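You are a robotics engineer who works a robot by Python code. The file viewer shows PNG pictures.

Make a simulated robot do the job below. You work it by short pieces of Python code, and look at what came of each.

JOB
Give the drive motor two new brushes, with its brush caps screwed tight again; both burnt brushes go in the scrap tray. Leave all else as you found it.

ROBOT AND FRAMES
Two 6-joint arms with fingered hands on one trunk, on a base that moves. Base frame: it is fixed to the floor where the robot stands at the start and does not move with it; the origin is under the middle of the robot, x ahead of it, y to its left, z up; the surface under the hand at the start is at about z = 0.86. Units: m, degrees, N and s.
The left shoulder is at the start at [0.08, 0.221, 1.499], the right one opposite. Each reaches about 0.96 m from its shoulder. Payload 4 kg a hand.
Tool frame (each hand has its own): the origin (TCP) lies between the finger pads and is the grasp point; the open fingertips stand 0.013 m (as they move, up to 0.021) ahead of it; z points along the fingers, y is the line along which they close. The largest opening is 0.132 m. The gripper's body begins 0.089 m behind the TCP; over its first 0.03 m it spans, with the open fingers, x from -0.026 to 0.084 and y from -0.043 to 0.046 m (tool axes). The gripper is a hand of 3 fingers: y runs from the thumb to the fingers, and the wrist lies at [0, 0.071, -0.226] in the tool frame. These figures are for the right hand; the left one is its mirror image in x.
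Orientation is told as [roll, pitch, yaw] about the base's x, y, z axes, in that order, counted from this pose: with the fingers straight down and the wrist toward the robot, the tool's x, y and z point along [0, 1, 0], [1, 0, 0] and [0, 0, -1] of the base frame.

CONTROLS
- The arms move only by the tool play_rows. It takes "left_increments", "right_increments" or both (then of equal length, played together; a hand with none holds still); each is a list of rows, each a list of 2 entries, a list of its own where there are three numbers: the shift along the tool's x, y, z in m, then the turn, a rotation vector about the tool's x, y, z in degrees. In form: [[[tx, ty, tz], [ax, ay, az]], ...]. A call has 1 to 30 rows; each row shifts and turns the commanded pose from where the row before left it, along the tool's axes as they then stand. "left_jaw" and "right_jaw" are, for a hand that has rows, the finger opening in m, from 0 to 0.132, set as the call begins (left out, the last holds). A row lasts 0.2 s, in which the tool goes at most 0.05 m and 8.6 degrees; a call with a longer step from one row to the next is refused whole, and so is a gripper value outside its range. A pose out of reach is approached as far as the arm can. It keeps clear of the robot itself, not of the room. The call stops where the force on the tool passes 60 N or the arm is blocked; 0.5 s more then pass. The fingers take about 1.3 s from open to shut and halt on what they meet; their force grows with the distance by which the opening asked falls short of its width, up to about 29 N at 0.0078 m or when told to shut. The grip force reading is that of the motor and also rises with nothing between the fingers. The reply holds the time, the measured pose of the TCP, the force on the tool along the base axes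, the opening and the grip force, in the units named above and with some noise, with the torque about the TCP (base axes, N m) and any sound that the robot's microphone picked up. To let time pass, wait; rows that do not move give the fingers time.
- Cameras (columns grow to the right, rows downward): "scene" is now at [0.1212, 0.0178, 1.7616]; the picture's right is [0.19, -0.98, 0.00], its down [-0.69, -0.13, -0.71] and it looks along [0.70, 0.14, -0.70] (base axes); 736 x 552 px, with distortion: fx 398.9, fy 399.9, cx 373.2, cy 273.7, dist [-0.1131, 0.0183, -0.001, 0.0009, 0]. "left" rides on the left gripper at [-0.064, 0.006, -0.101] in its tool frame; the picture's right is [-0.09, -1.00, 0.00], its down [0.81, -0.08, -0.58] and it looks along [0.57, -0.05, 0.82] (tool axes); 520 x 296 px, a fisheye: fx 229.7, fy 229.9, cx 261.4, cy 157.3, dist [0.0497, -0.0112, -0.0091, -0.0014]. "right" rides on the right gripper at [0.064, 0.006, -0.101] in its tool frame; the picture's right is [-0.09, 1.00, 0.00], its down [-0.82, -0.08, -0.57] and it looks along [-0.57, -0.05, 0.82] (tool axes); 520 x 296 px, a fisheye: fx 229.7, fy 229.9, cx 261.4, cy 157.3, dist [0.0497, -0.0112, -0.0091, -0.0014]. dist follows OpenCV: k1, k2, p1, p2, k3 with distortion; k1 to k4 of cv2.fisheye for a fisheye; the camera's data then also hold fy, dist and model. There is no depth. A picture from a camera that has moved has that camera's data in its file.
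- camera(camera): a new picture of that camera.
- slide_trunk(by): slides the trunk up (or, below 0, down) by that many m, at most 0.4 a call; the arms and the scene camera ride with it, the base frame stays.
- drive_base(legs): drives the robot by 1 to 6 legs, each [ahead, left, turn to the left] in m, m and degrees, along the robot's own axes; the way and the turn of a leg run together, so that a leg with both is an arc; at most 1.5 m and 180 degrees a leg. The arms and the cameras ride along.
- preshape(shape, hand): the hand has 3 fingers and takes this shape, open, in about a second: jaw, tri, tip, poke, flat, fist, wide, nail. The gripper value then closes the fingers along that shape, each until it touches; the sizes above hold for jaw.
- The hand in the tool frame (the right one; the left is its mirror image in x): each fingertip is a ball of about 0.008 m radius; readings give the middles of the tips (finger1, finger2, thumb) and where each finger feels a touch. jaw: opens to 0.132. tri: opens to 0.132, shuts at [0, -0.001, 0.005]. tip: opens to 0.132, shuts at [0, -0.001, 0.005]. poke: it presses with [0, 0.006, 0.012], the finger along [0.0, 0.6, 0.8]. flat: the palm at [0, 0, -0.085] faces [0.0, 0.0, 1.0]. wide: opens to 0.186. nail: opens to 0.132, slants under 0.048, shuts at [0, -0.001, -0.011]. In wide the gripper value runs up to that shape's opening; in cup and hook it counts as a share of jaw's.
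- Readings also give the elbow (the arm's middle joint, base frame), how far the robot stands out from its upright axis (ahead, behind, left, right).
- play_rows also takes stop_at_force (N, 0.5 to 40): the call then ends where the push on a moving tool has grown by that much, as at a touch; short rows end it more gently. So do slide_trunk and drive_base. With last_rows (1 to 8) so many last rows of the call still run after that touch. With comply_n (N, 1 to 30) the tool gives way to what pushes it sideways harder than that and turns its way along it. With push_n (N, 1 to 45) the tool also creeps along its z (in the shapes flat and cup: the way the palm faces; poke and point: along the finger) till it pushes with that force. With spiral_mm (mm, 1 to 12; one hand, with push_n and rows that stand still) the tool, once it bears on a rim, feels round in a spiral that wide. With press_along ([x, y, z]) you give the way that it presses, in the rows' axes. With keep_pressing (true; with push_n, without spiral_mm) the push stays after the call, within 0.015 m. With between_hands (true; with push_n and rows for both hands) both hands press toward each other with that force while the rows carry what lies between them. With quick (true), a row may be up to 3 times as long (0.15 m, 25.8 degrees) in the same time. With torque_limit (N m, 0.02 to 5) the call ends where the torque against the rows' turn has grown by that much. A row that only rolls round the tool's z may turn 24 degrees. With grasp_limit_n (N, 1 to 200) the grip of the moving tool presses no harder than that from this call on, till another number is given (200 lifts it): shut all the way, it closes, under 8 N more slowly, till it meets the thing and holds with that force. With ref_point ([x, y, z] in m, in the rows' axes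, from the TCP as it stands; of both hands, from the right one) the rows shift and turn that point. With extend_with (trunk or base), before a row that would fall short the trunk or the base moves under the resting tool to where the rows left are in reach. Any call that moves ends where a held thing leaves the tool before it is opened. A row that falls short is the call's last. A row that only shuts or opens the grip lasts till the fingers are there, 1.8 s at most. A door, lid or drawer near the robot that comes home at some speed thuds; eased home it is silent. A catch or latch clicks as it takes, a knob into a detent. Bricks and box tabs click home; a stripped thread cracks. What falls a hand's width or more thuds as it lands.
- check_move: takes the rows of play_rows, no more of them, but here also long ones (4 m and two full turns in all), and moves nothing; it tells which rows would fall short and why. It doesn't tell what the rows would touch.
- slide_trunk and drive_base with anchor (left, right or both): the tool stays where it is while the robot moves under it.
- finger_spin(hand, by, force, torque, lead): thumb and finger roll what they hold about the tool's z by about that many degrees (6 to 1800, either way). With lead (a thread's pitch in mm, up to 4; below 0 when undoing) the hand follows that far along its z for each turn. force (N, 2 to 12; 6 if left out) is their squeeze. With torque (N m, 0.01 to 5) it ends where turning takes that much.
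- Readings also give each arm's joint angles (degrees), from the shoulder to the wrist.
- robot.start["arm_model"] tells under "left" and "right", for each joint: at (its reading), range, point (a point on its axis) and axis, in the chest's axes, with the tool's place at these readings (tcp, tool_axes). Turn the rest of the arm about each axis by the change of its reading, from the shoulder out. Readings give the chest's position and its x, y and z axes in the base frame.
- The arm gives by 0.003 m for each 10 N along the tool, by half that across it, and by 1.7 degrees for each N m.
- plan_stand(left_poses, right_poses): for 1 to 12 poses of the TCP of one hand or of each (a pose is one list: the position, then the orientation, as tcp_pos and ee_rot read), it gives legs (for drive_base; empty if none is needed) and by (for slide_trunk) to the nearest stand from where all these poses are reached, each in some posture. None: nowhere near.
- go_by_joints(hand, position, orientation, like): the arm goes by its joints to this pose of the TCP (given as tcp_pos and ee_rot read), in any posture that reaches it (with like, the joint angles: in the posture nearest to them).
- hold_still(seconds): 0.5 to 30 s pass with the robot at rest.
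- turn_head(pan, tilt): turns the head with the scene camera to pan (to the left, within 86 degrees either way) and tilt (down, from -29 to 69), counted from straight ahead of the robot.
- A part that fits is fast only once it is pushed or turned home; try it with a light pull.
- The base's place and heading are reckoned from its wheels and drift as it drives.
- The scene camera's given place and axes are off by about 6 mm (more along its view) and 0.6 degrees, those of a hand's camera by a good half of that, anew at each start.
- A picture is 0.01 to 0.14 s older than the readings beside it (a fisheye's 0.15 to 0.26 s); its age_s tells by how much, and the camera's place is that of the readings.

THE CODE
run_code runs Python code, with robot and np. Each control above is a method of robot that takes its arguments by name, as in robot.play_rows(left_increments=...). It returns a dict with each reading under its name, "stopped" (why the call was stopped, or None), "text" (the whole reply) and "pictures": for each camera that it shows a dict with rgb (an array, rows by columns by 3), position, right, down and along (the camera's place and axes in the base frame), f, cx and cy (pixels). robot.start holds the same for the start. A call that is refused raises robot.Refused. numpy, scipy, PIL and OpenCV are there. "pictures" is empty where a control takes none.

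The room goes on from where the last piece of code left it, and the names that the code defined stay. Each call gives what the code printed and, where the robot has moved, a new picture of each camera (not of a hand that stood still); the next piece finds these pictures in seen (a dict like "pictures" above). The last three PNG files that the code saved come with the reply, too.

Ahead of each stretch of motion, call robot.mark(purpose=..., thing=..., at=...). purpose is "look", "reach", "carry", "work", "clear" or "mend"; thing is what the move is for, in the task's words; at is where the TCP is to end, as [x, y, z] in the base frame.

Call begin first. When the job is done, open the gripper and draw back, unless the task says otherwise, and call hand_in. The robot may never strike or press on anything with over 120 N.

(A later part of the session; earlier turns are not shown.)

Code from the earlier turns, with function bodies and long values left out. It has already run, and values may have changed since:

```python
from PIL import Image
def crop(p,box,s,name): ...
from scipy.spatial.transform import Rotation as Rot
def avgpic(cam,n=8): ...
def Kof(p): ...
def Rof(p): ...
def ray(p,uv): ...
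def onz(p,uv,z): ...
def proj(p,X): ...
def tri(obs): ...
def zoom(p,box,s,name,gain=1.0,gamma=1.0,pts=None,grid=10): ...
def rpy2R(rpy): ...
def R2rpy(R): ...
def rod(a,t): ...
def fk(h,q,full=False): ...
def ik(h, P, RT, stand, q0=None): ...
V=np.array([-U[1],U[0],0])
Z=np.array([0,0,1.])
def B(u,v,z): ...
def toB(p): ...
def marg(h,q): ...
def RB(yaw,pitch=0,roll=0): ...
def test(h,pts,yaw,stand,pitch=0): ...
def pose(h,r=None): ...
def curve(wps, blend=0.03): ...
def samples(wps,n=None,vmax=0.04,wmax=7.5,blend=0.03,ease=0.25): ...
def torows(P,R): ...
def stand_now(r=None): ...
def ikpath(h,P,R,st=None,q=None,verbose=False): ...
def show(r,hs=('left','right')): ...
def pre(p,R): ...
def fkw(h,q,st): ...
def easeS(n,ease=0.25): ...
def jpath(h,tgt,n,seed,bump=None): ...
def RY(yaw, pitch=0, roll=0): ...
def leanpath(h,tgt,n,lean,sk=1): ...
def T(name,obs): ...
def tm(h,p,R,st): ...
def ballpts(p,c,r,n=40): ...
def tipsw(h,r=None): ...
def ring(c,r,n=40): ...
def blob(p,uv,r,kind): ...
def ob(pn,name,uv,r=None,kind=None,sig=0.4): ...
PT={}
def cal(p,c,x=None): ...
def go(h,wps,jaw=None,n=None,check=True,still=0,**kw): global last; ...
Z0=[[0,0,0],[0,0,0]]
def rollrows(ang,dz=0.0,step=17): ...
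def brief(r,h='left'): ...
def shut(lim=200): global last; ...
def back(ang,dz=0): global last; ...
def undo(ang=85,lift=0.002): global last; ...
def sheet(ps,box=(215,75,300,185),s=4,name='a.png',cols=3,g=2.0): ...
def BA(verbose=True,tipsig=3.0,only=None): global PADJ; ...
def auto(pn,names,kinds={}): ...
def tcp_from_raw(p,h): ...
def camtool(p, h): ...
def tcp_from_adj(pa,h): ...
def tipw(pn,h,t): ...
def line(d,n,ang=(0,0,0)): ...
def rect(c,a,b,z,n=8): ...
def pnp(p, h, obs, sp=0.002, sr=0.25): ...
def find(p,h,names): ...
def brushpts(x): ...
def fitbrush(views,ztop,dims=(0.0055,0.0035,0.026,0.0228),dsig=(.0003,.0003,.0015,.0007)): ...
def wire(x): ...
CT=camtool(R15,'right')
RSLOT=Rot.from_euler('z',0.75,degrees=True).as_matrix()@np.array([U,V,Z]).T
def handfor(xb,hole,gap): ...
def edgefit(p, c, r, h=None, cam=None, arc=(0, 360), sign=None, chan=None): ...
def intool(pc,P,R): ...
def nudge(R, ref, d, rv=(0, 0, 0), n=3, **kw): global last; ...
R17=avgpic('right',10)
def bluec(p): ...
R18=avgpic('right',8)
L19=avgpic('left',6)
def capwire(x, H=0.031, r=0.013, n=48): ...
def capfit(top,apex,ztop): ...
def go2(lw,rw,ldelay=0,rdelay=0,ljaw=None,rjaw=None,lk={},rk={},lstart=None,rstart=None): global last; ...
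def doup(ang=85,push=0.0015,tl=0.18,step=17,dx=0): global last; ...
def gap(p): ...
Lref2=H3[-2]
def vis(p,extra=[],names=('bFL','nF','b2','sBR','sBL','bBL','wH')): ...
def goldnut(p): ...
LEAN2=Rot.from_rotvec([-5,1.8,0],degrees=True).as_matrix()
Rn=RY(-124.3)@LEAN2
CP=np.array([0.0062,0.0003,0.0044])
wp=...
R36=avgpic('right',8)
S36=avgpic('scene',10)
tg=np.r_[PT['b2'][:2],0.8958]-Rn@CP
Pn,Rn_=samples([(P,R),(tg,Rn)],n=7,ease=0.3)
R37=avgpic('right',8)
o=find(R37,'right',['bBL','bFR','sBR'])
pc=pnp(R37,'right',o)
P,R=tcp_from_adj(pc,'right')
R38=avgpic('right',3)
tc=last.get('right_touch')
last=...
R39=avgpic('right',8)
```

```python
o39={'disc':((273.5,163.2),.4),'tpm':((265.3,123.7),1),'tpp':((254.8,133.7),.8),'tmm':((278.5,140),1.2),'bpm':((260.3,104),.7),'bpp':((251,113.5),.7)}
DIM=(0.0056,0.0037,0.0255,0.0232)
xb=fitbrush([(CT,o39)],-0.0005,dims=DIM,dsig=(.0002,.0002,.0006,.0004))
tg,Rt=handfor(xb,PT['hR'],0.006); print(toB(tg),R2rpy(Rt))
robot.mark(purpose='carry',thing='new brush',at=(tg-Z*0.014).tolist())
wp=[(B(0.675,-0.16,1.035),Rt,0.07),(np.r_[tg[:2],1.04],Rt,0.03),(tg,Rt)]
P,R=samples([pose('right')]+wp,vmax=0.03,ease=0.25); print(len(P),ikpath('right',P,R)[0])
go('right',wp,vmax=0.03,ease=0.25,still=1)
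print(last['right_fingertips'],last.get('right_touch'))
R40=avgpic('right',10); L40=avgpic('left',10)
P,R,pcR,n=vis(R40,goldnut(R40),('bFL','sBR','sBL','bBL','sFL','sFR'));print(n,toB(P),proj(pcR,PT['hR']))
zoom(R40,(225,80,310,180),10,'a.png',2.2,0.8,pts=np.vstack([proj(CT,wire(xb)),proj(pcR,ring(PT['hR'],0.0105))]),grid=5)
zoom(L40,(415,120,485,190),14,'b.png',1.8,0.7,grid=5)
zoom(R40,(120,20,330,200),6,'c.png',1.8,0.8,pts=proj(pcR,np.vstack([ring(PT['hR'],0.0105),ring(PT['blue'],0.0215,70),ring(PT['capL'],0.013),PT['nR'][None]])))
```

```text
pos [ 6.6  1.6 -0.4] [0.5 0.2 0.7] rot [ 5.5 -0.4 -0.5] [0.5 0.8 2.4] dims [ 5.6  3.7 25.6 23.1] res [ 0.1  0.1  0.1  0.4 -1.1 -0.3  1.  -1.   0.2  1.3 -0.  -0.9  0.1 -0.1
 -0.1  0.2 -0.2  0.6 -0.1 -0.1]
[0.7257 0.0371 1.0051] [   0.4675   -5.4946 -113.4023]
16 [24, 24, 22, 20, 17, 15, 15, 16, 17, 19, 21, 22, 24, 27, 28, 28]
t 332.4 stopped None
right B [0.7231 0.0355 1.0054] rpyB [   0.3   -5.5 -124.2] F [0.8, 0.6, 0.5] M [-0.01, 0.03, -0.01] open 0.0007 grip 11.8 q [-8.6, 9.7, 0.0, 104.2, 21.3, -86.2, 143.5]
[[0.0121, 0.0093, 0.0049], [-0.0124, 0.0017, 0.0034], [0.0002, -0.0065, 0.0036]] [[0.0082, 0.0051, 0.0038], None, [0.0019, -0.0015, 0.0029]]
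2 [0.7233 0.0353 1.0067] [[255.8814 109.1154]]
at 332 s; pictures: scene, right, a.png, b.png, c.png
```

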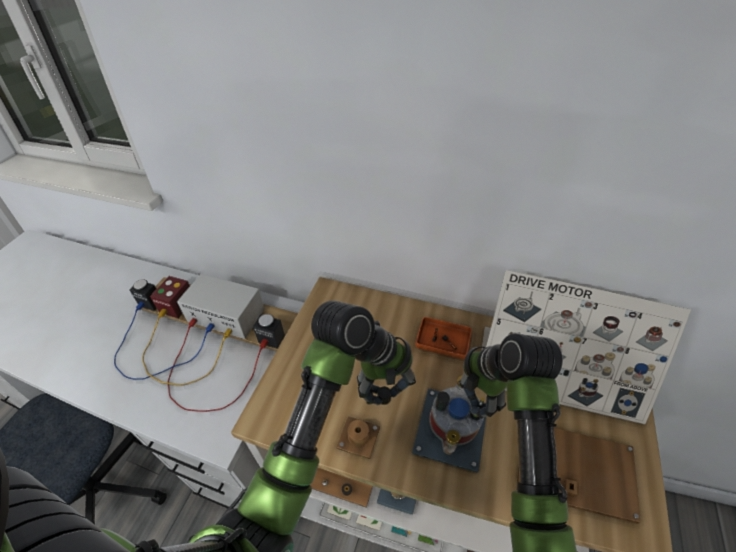

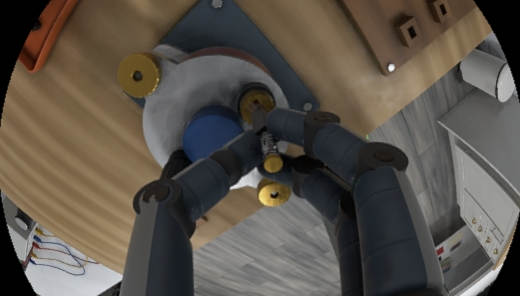

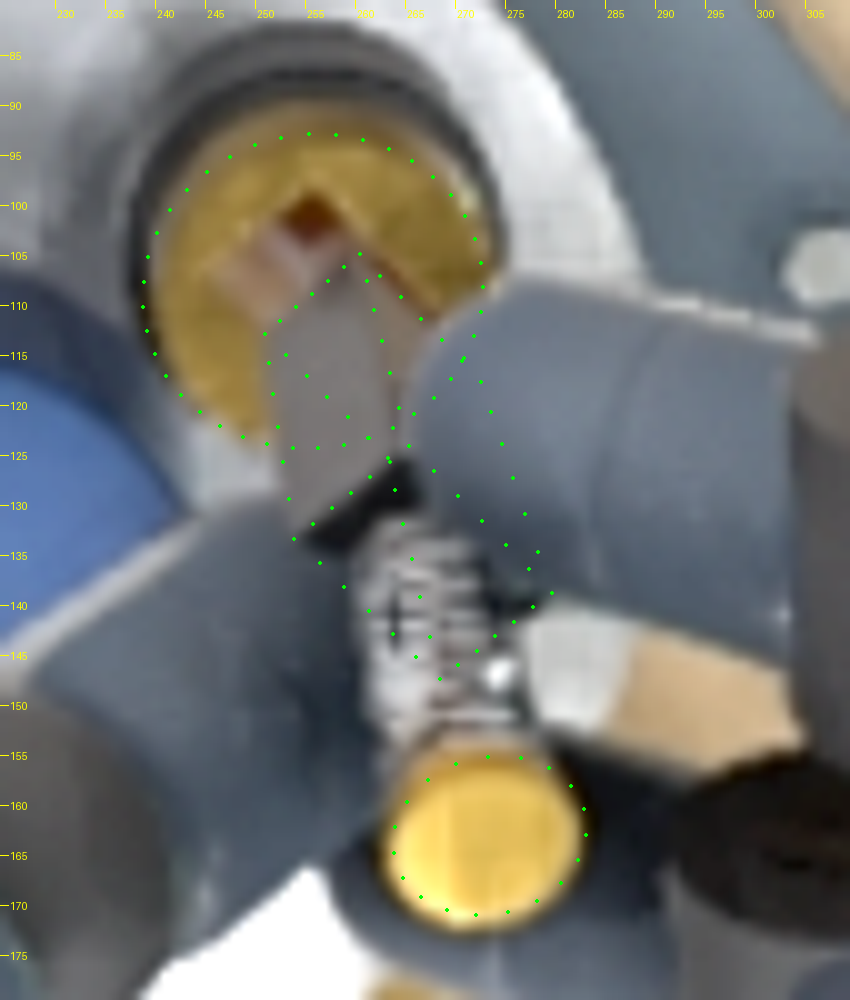

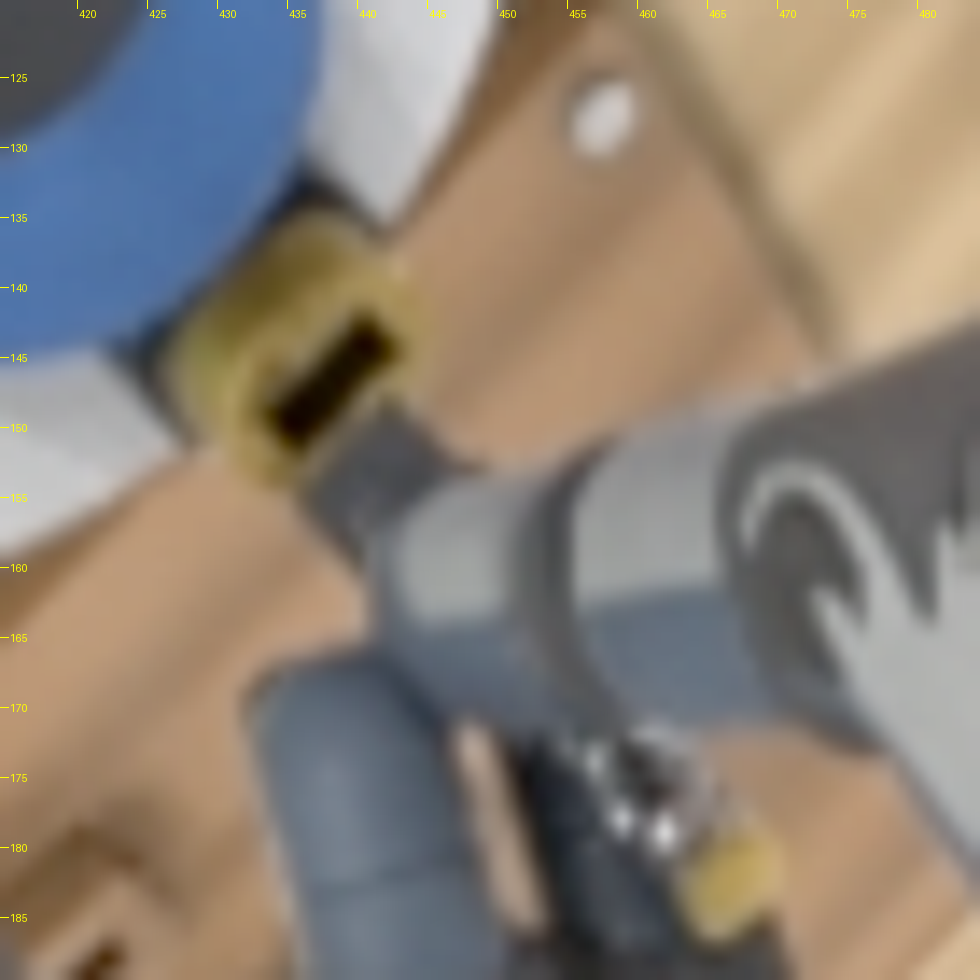

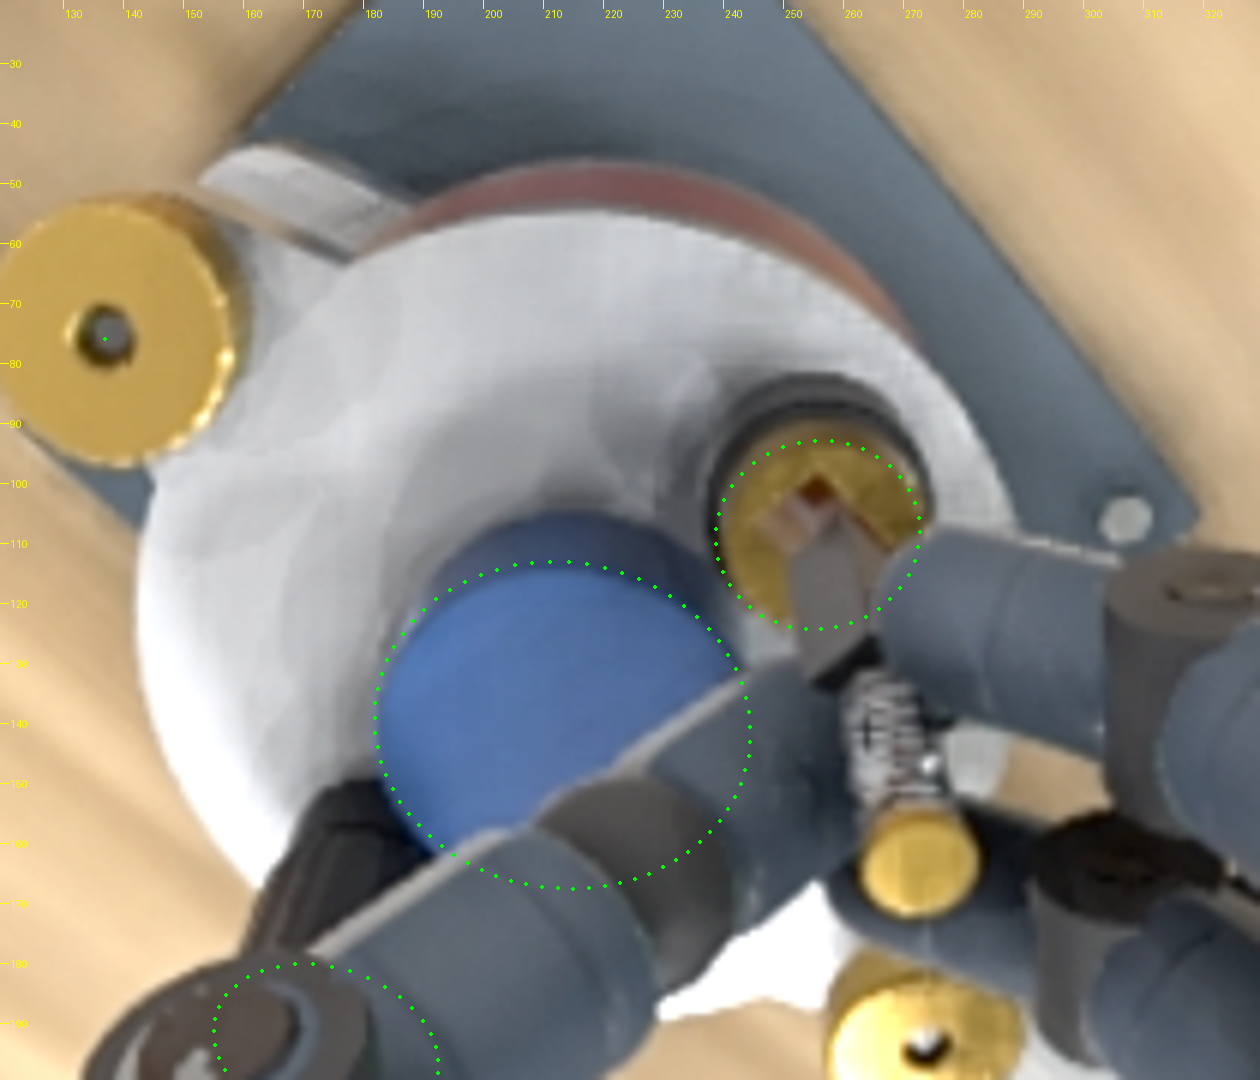

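```python
pcR=pnp(R40,'right',find(R40,'right',['bFL'])+[(PT['hR'],(256.4,109.2),.3),(PT['nR'],(137,75.6),.5),(PT['nF'],(273.7,193.7),.6),(PT['sFR'],(307,105.7),.6)])
pcL=pnp(L40,'left',find(L40,'left',['sBL','sFL','wBR','wH'])+[(PT['hR'],(438.2,146.8),.2)])
P,R=tcp_from_adj(pcR,'right'); print('tcp vis',toB(P),R2rpy(R))
o40={'disc':((272.8,163.5),.4),'tpm':((264.8,124.5),1),'tpp':((254.5,133.5),.8),'tmm':((278.7,139.5),1.2),'bpm':((260,104.3),.7),'bpp':((250.5,113),.7)}
oL40={'disc':((466.3,182.7),.6),'bmp':((435.7,154.7),.6),'bpp':((442.3,148.2),.6)}
for views in ([(CT,o40)],[(CT,o40),(intool(pcL,P,R),oL40)]):
    xb=fitbrush(views,-0.0005,dims=DIM,dsig=(.0002,.0002,.0006,.0004)); pts,Rb_=brushpts(xb)
    off=RSLOT.T@(P+R@pts['bot']-PT['hR'])*1000; rot=Rot.from_matrix(RSLOT.T@R@Rb_).as_rotvec(degrees=True); print('bottom rel hole',off.round(1),'rot',rot.round(1))
nudge(R,pts['bot'],(-off[0],-off[1],2.0-off[2]),-rot*0.8,n=4,stop_at_force=2,still=1)
R41=avgpic('right',10); L41=avgpic('left',10)
P,R,pcR,n=vis(R41,goldnut(R41),('bFL','sFR'))
zoom(R41,(235,85,285,135),20,'a.png',2.2,0.8,grid=5,pts=proj(pcR,np.vstack([ring(PT['hR'],0.0105),rect(PT['hR'],0.006,0.004,PT['hR'][2],6)])))
zoom(L41,(415,120,485,190),14,'b.png',1.8,0.7,grid=5,pts=proj(pcL,rect(PT['hR'],0.006,0.004,PT['hR'][2],3)))
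zoom(R41,(120,20,330,215),6,'c.png',1.8,0.8,pts=np.vstack([proj(CT,wire(xb)),proj(pcR,np.vstack([ring(PT['blue'],0.0215,70),PT['nR'][None],PT['nF'][None],PT['sFR'][None]]))]))
```

```text
bFL [391.   67.3] [-1.3 -0.4]; 
pnp shift [ 0.4 -0.   1.2] [-0.09  0.22  0.1 ] res [ 0.  -0.1 -0.3 -0.4  0.1  0.2  0.1  0.2  0.9  0.7]
sBL [381.7  18.2] [ 0.9 -0.2]; sFL [311.3 107. ] [ 0.7 -0.2]; wBR [246.9  49.7] [ 0.2 -0.1]; wH [206.2  64.5] [-0.  0.]; 
pnp shift [ 0.3 -0.2 -2.4] [0.04 0.2  0.05] res [ 1.4  0.5 -0.3  1.8  0.1 -0.1 -0.4 -0.  -0.2 -0.8]
tcp vis [0.7234 0.0356 1.0064] [  -0.0873   -5.6916 -112.7317]
pos [ 6.6  1.3 -0.4] [0.5 0.2 0.7] rot [ 5.4 -0.2 -0.3] [0.5 0.8 2.5] dims [ 5.6  3.6 25.6 23.1] res [ 0.2  0.2  0.1 -0.2 -1.2 -0.1  0.3 -0.5  0.2  0.7  0.3 -0.4  0.1 -0.2
 -0.3  0.2 -0.3  0.6 -0.  -0. ]
bottom rel hole [-2.4 -1.2  7.1] rot [-0.1  0.4  0.4]
pos [ 6.3  1.4 -0. ] [0.2 0.2 0.4] rot [ 5.2  0.2 -1.2] [0.4 0.6 2.2] dims [ 5.6  3.6 25.4 23. ] res [ 0.4  0.4  0.1 -0.  -0.9  0.2  0.5 -0.6  0.4  0.9  0.7 -0.2  0.9 -1.
 -0.1  0.1  0.6 -1.6  0.7 -0.2 -0.4 -0.1 -0.5  0.6  0.  -0.1]
bottom rel hole [-2.6 -1.3  7. ] rot [-0.4  0.2  1.4]
t 333.6 None [0.725  0.037  1.0006] yaw -125.8 F [0.0, -0.1, -1.1] M [-0.02, 0.0, 0.0] open 0.0007 g 12.0 tips [ 0.0093  0.0049  0.0017  0.0034 -0.0065  0.0036] []
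[[0.0121, 0.0093, 0.0049], [-0.0124, 0.0017, 0.0034], [0.0002, -0.0065, 0.0036]] [[0.008, 0.005, 0.0049], None, [0.0014, -0.002, 0.0031]]
at 334 s; pictures: scene, right, a.png, b.png, c.png
```

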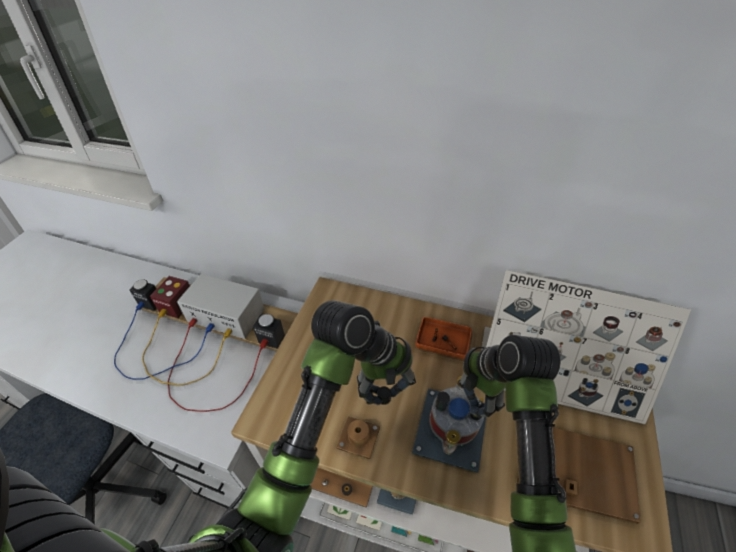

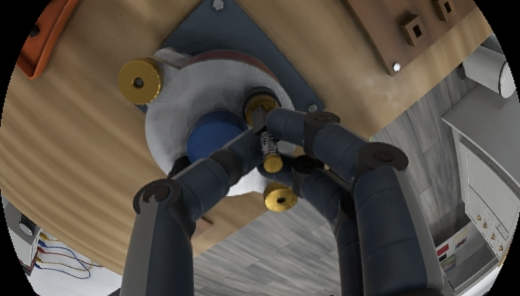

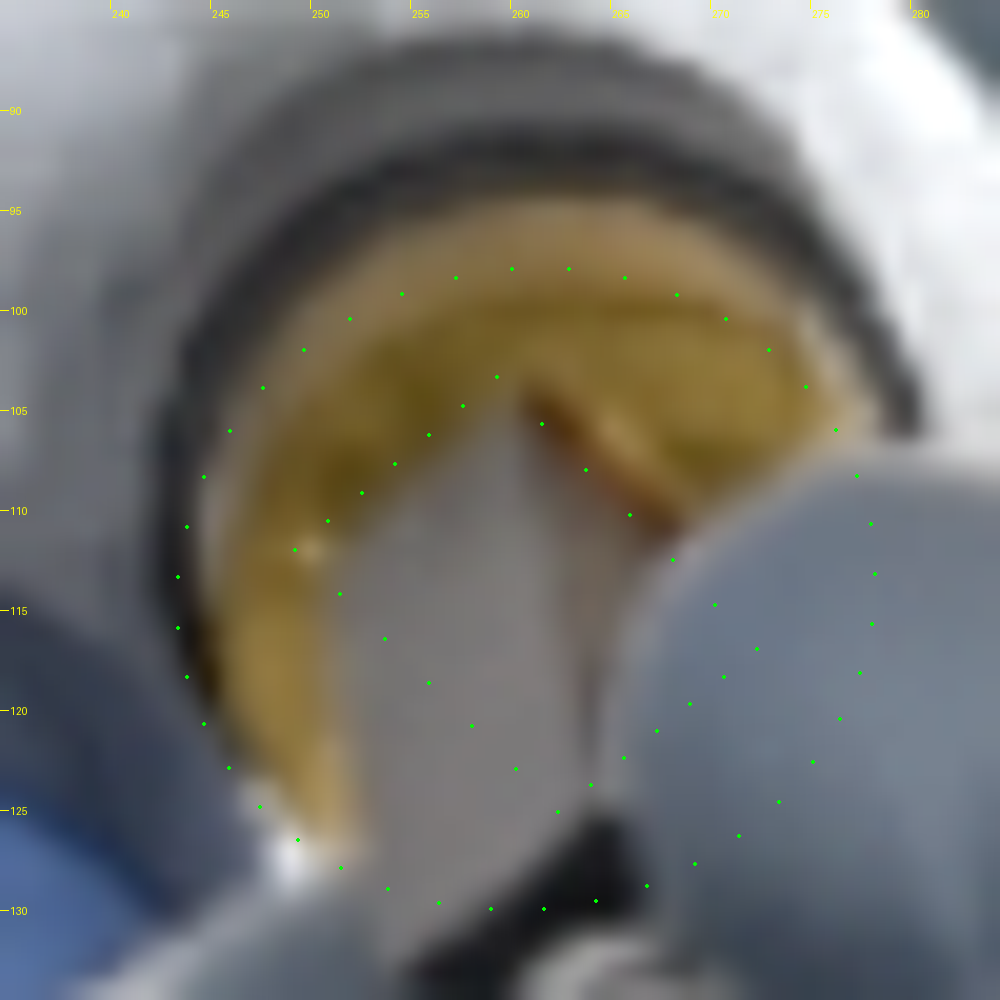

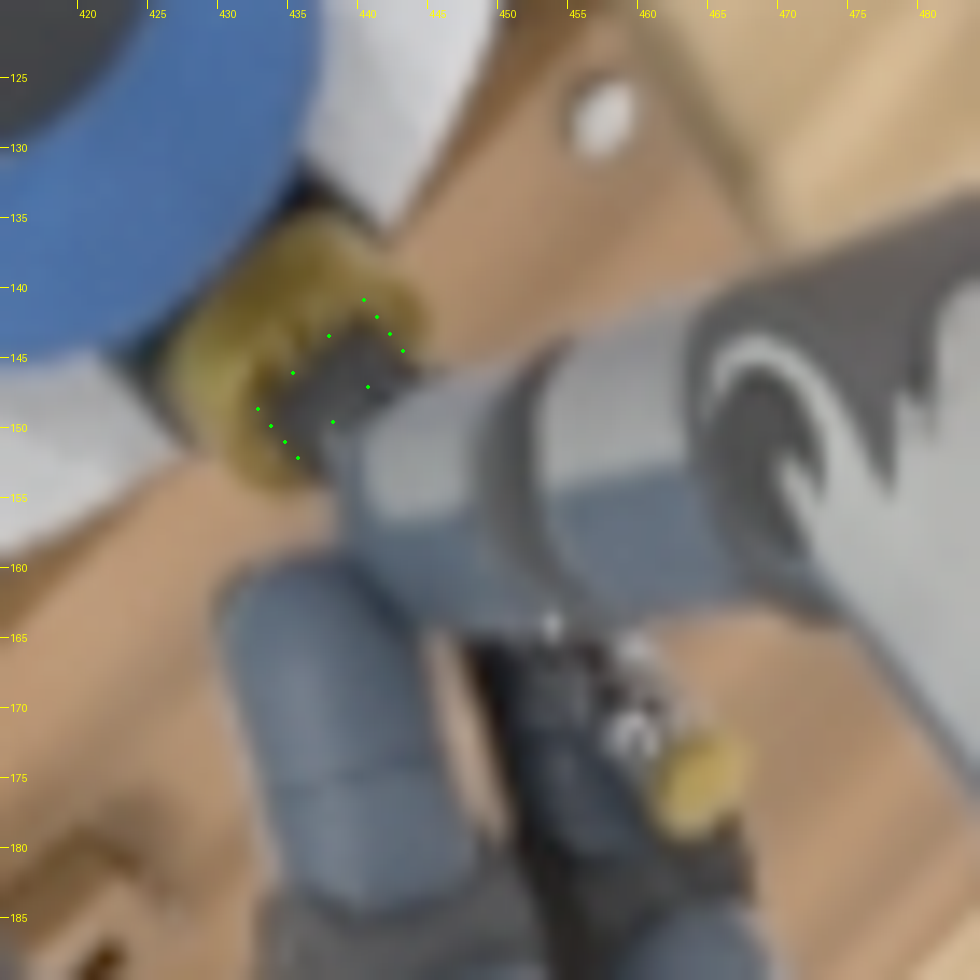

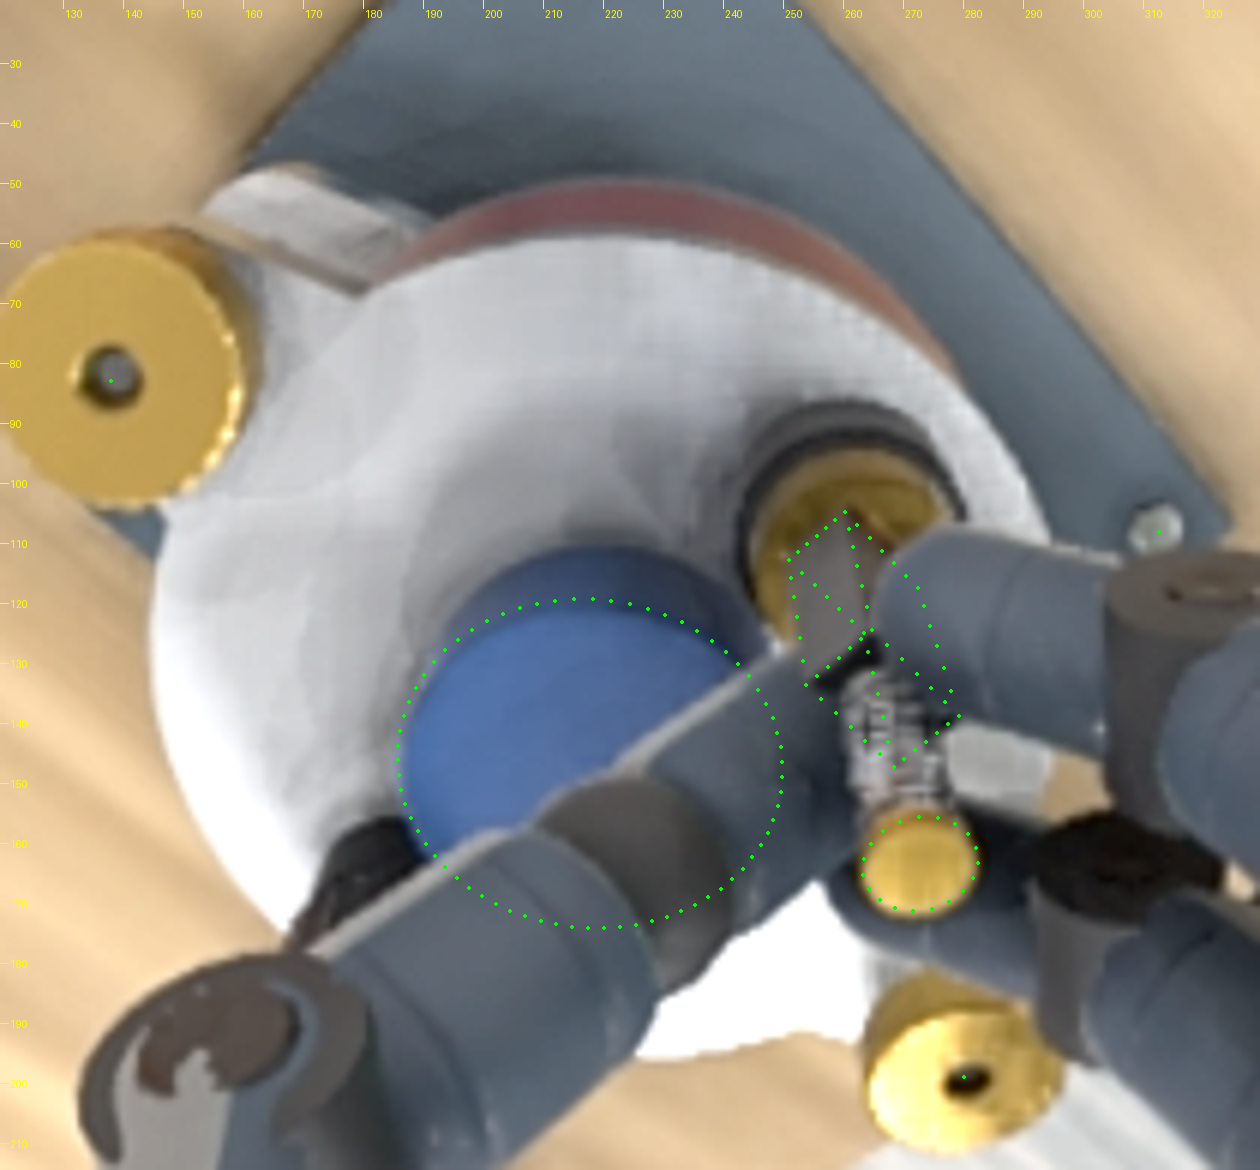

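```python
pcR=pnp(R41,'right',find(R41,'right',['bFL'])+[(PT['hR'],(262.1,115.1),.3),(PT['nR'],(138,82.2),.5),(PT['nF'],(280.5,199.5),.6),(PT['sFR'],(312,107.4),.6)])
P,R=tcp_from_adj(pcR,'right'); off=RSLOT.T@(P+R@pts['bot']-PT['hR'])*1000; print('bottom rel hole',off.round(1),Rot.from_matrix(RSLOT.T@R@Rb_).as_rotvec(degrees=True).round(1),'disc in L',proj(pcL,P+R@pts['disc']))
robot.mark(purpose='work',thing='new brush',at=(pose('right')[0]-Z*0.009).tolist())
dep=off[2]+8.0
steps=[(-off[0],-off[1],0)]+[(0,0,-dep*k) for k in (.11,.11,.14,.18,.22,.24)]
if np.hypot(off[0],off[1])<1.5:
    last=robot.play_rows(right_increments=[[(R.T@RSLOT@np.array(d)*0.001).tolist(),[0,0,0]] for d in steps]+[Z0]*2,stop_at_force=3); brief(last,'right'); print(last['right_fingertips'],last.get('right_touch'))
    R42=avgpic('right',8); L42=avgpic('left',6)
    zoom(R42,(225,80,310,180),10,'a.png',2.2,0.8,pts=proj(CT,wire(xb)),grid=5)
    zoom(L42,(415,120,485,190),14,'b.png',1.8,0.7,grid=5)
```

```text
bFL [396.5  66.9] [-0.3  1.1]; 
pnp shift [ 1.2  0.3 -0.9] [-0.12  0.24  0.31] res [ 0.2  0.  -0.4 -1.   0.1  1.2  0.2 -0.1  1.3  1.3]
bottom rel hole [ 0.3 -0.   1.1] [-0.3 -0.  -0.1] disc in L [[465.0459 175.5837]]
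t 335.1 stopped in row 5 (right hand): the force on the tool changed by as much as was asked; the commanded pose now lies on the row's line, as far along as the tool got [0.7261 0.037  0.9996] yaw -125.8 F [0.0, -0.1, 0.5] M [0.0, 0.0, 0.0] open 0.0007 g 11.6 tips [ 0.0087  0.0039  0.0017  0.0034 -0.0065  0.0036] []
[[0.0115, 0.0087, 0.0039], [-0.0124, 0.0017, 0.0034], [0.0002, -0.0065, 0.0036]] [[0.008, 0.0045, 0.0046], None, [0.0023, -0.0021, 0.0029]]
at 335 s; pictures: scene, a.png, b.png
```

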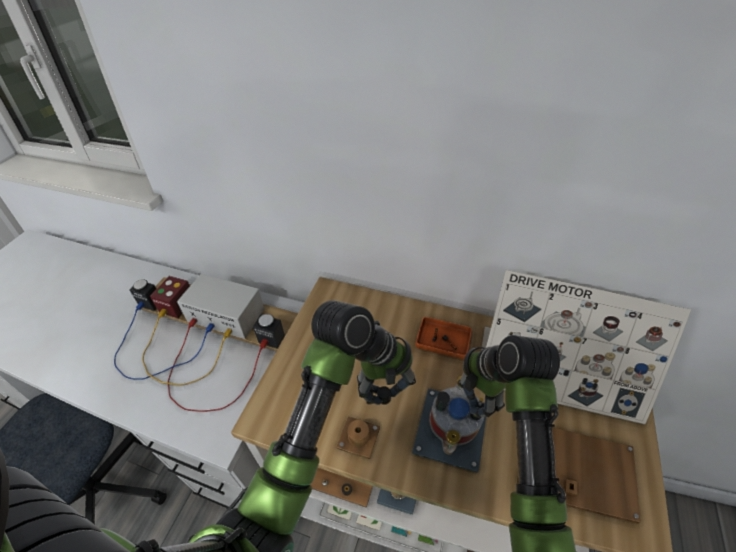

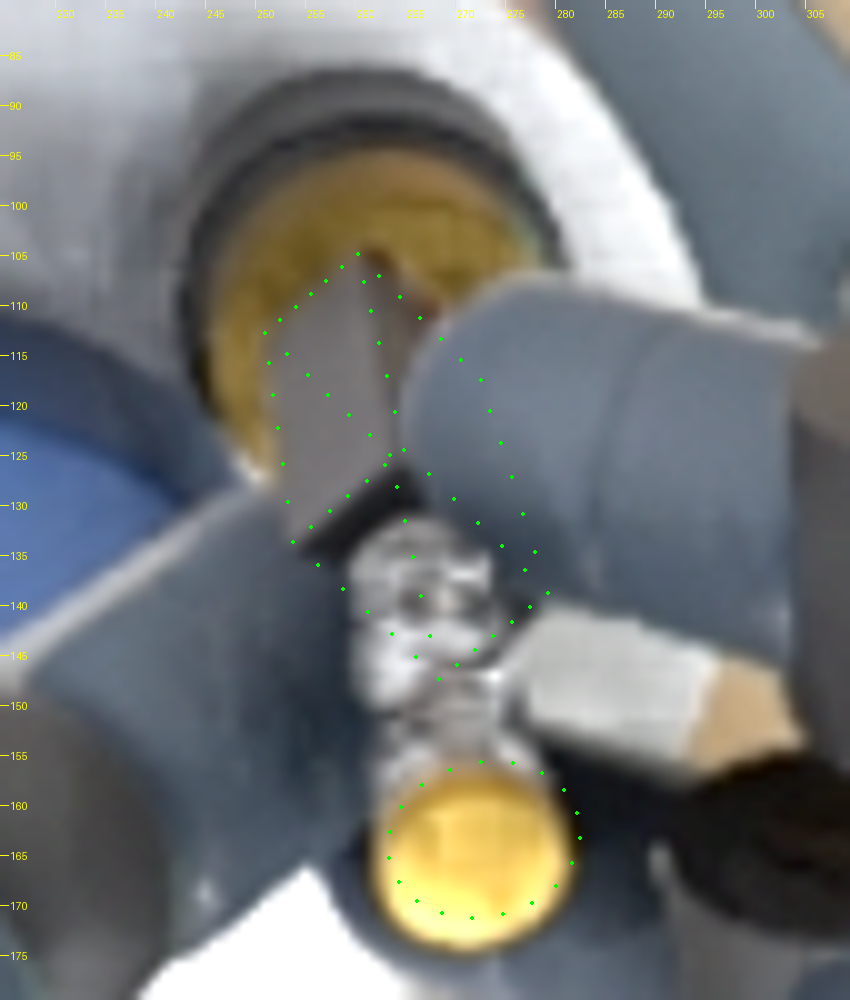

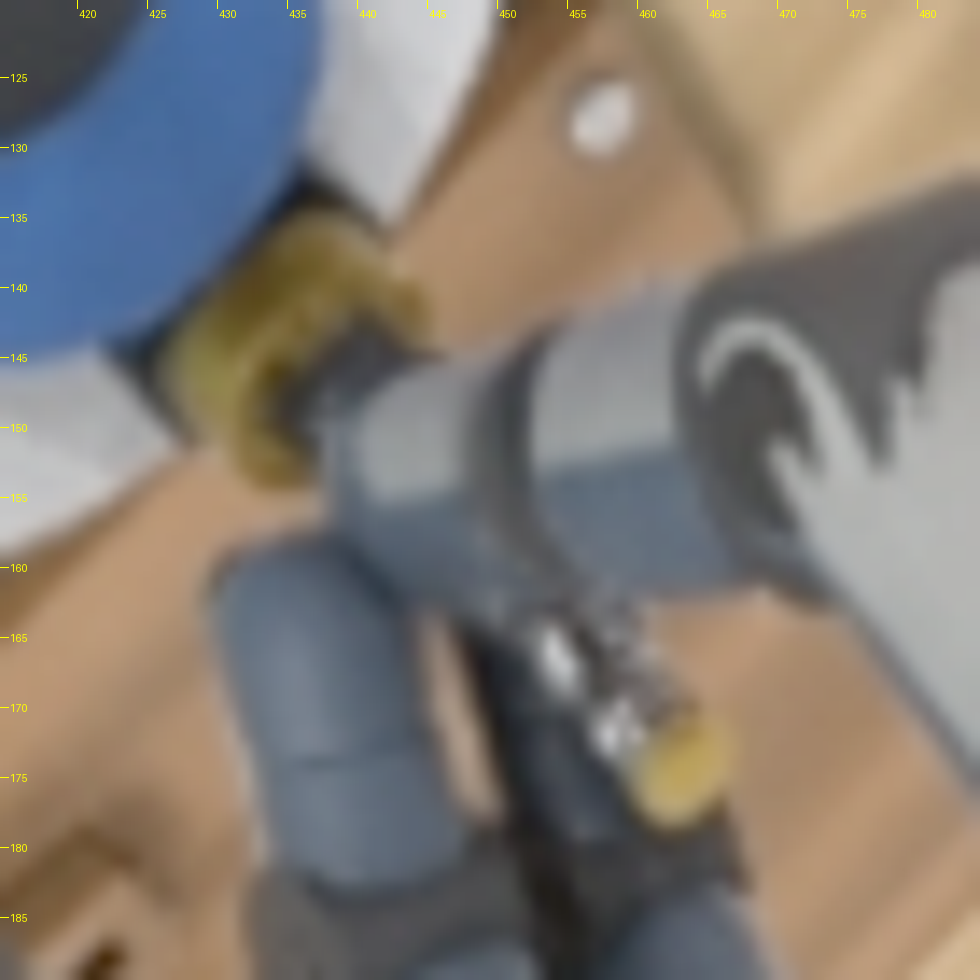

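```python
def z2(p,box,s,g=2.6):
    a=np.clip(p['rgb'].astype(float)/255*g,0,1)**0.9; im=Image.fromarray((a*255).astype(np.uint8)).crop(box); return im.resize((im.width*s,im.height*s),Image.BICUBIC)
im=Image.new('RGB',(1760,1600))
for i,p in enumerate([R17,R18,R41,R42]): im.paste(z2(p,(238,88,282,128),20),(880*(i%2),800*(i//2)))
im.save('a.png')
```

```text
at 335 s; pictures: a.png
```

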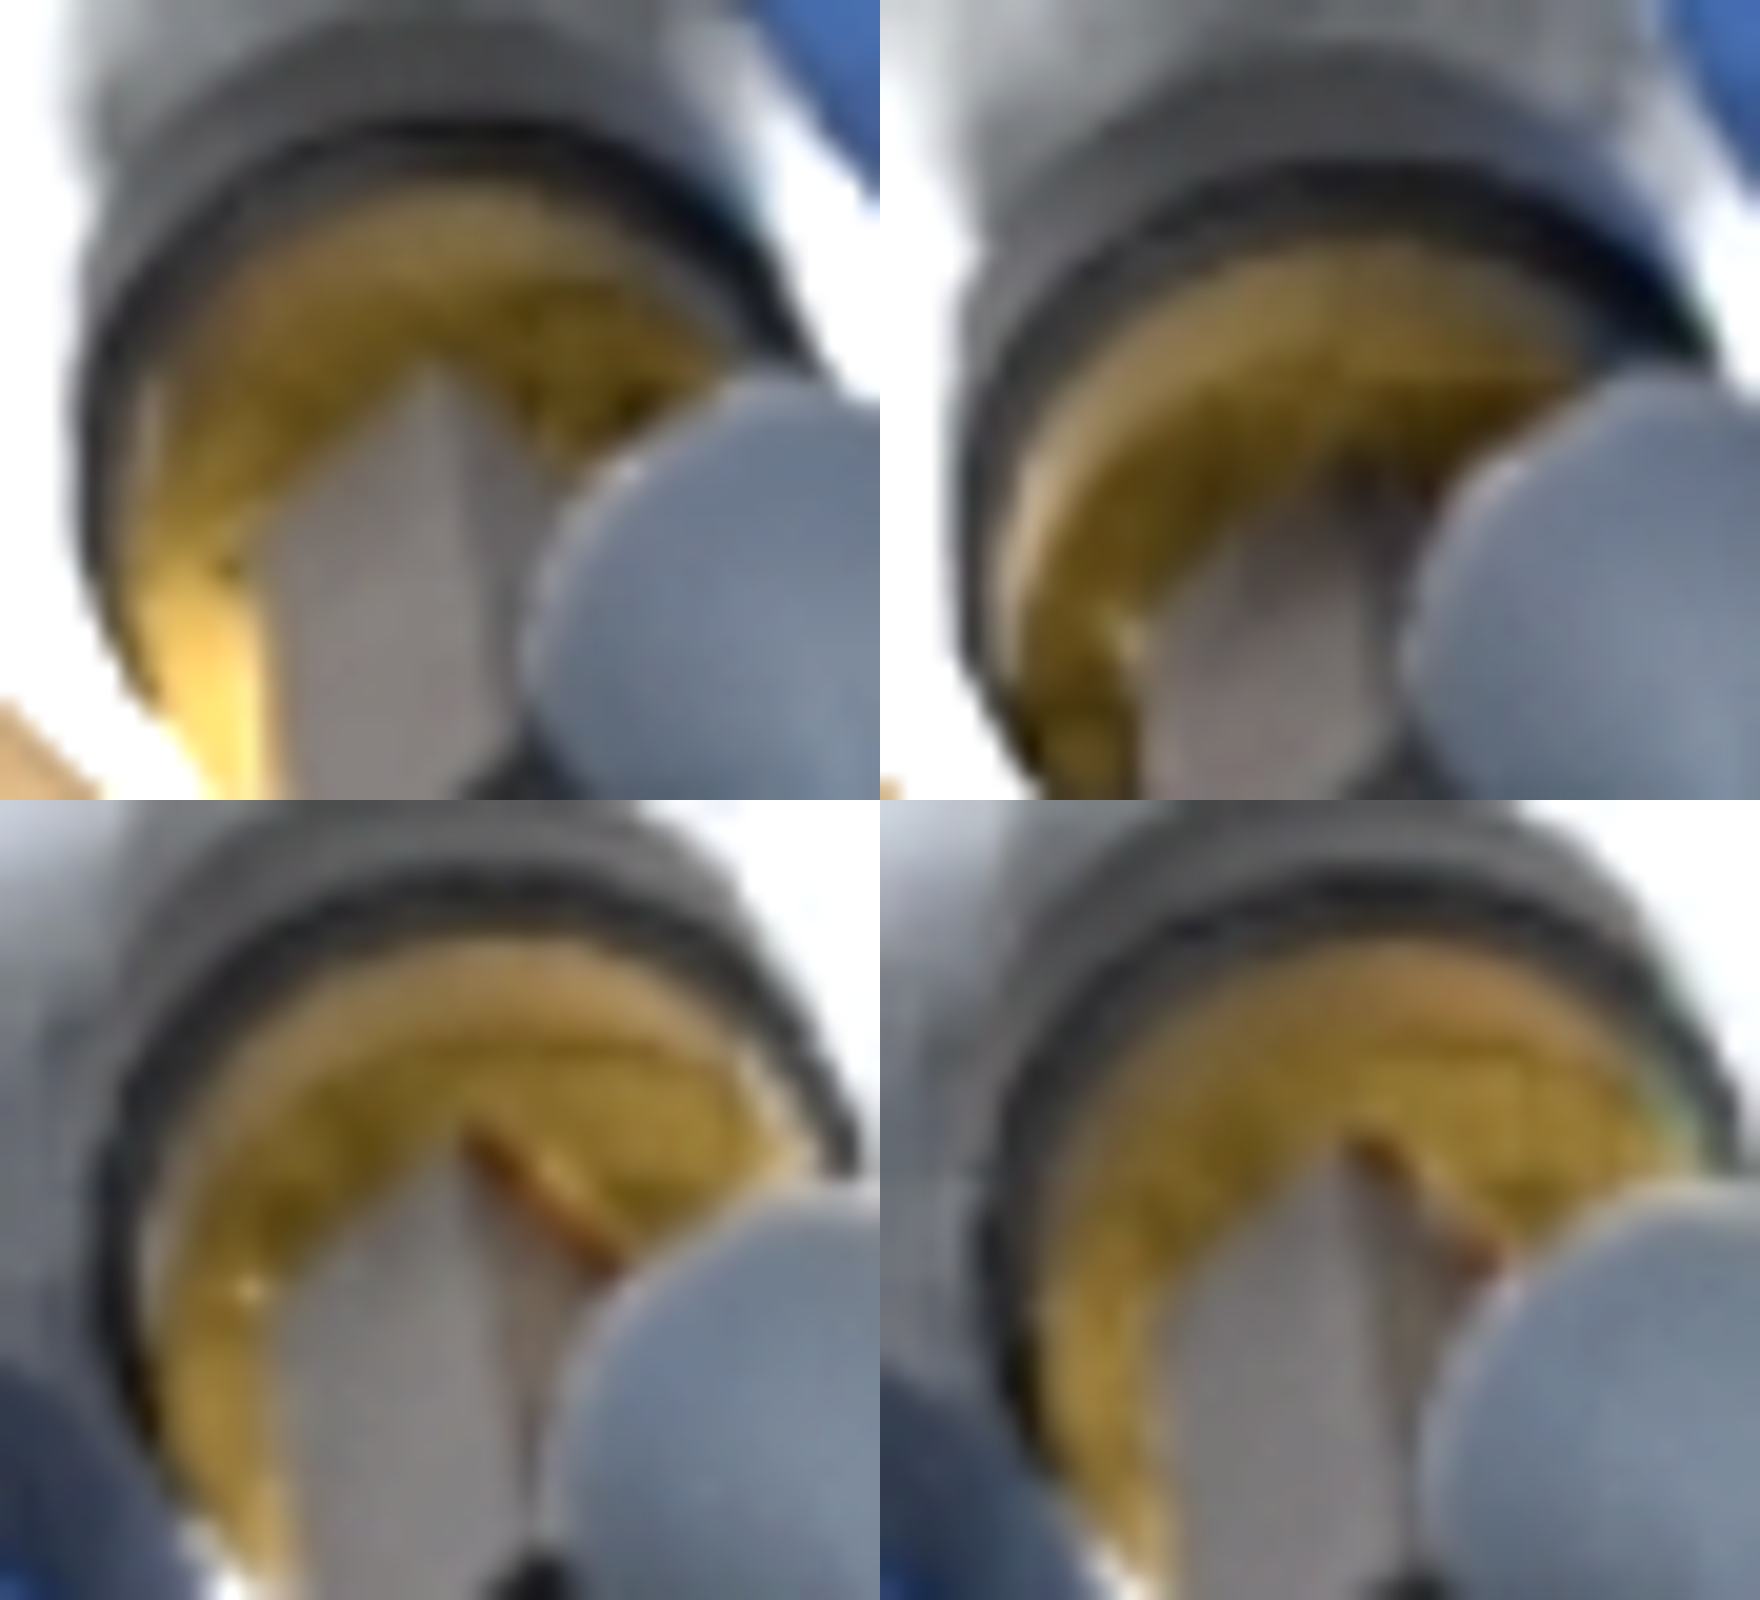

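```python
robot.mark(purpose='mend',thing='new brush',at=(pose('right')[0]-Z*0.008).tolist())
steps=[(-0.4,-0.4,1.2),(-0.4,-0.3,0),(0,0,-1),(0,0,-1),(0,0,-1.2),(0,0,-1.6),(0,0,-2),(0,0,-2.2)]
last=robot.play_rows(right_increments=[[(R.T@RSLOT@np.array(d)*0.001).tolist(),[0,0,0]] for d in steps]+[Z0]*2,stop_at_force=3); brief(last,'right'); print(last['right_fingertips'],last.get('right_touch'))
R43=avgpic('right',8); L43=avgpic('left',6)
zoom(R43,(225,80,310,180),10,'a.png',2.2,0.8,pts=proj(CT,wire(xb)),grid=5)
zoom(L43,(415,120,485,190),14,'b.png',1.8,0.7,grid=5)
```

```text
t 337.3 None [0.7256 0.0354 0.9922] yaw -125.8 F [-0.13, 0.43, -0.19] M [0.02, -0.02, -0.01] open 0.0005 g 11.9 tips [ 0.0087  0.0039  0.0017  0.0034 -0.0065  0.0036] []
[[0.0115, 0.0087, 0.0039], [-0.0124, 0.0017, 0.0034], [0.0002, -0.0065, 0.0036]] [[0.0075, 0.0041, 0.0043], None, [0.0016, -0.002, 0.0033]]
at 337 s; pictures: scene, right, a.png, b.png
```

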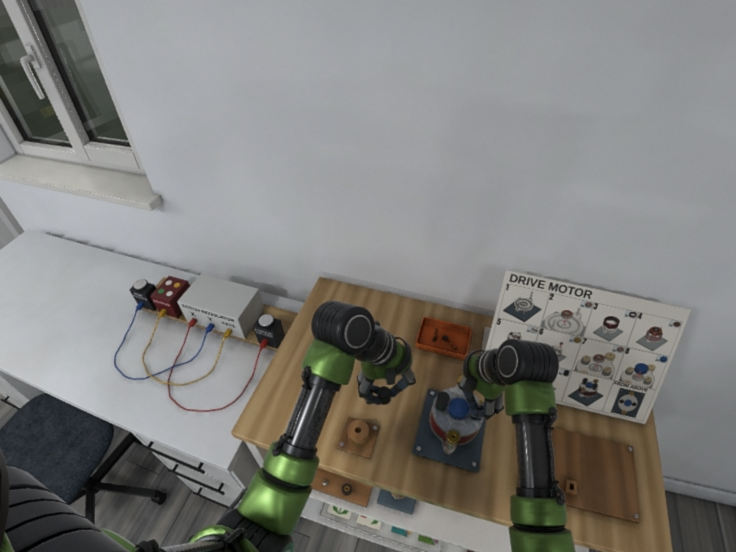

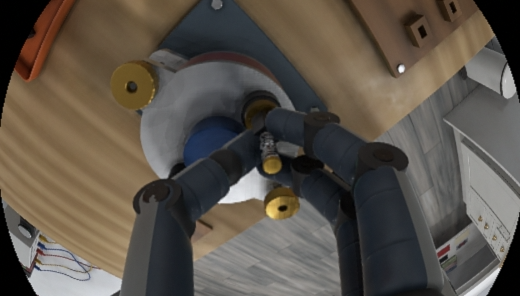

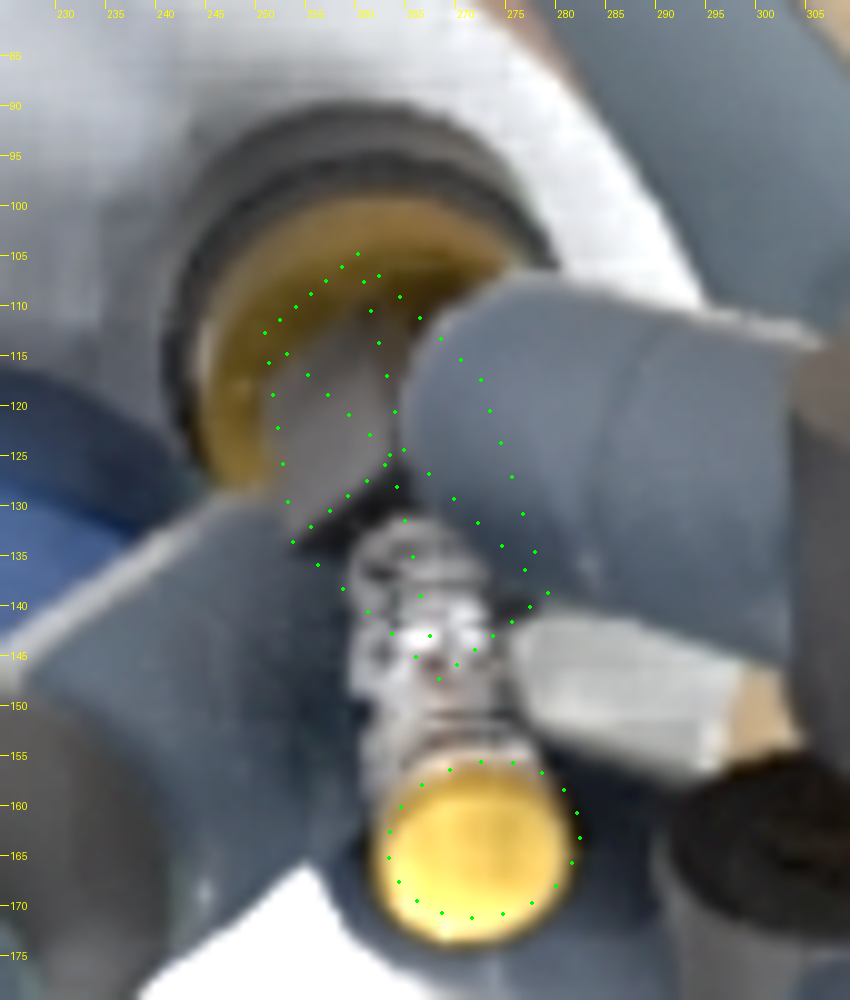

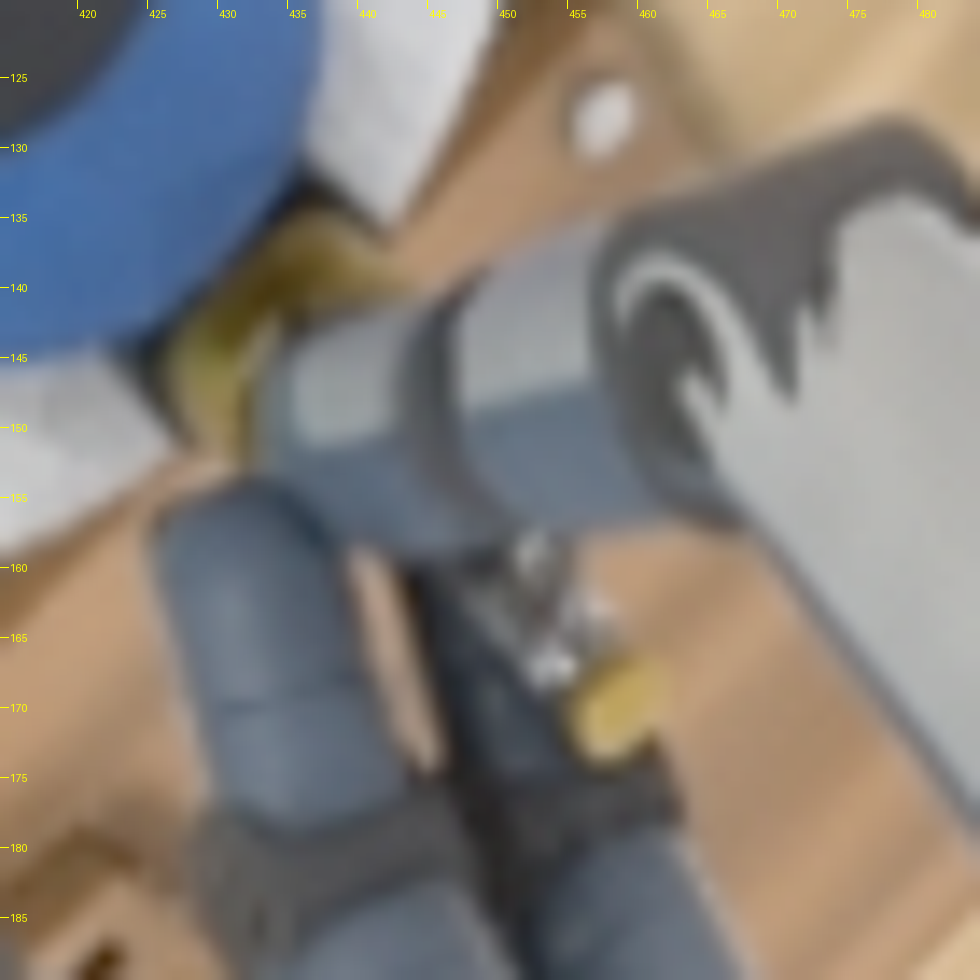

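```python
robot.mark(purpose='clear',thing='new brush',at=pose('right')[0].tolist())
last=robot.play_rows(right_increments=[Z0]*2,right_jaw=0.016); brief(last,'right')
R44=avgpic('right',8); L44=avgpic('left',8)
P,R,pcR,n=vis(R44,goldnut(R44),('bFL','sFR','nF'))
zoom(R44,(225,80,310,165),9,'a.png',2.0,0.8,pts=proj(pcR,np.vstack([ring(PT['hR'],0.0105),ring(PT['dR'],0.004,20)])),grid=5)
zoom(L44,(415,120,485,190),11,'b.png',1.8,0.7,grid=5,pts=proj(pcL,ring(PT['dR'],0.004,20)))
sheet([Lref2,L19,L44],(215,80,300,180),7,name='c.png',g=2.2); print(last['left_fingertips'],last['left_grasp_force'],last.get('left_touch'))
```

```text
t 338.7 None [0.7256 0.0354 0.9922] yaw -125.8 F [0.08, 0.08, 0.06] M [0.03, 0.03, -0.01] open 0.0173 g 0.1 tips [ 0.0156  0.0053  0.0148  0.0049 -0.0165  0.0047] []
[[-0.0125, 0.0128, 0.0045], [0.0127, 0.0162, 0.0055], [0.0007, -0.0155, 0.0029]] 13.8 [[-0.0087, 0.01, 0.0052], [0.0102, 0.0123, 0.0033], [0.0003, -0.012, 0.0036]]
at 339 s; pictures: scene, right, a.png, b.png, c.png
```

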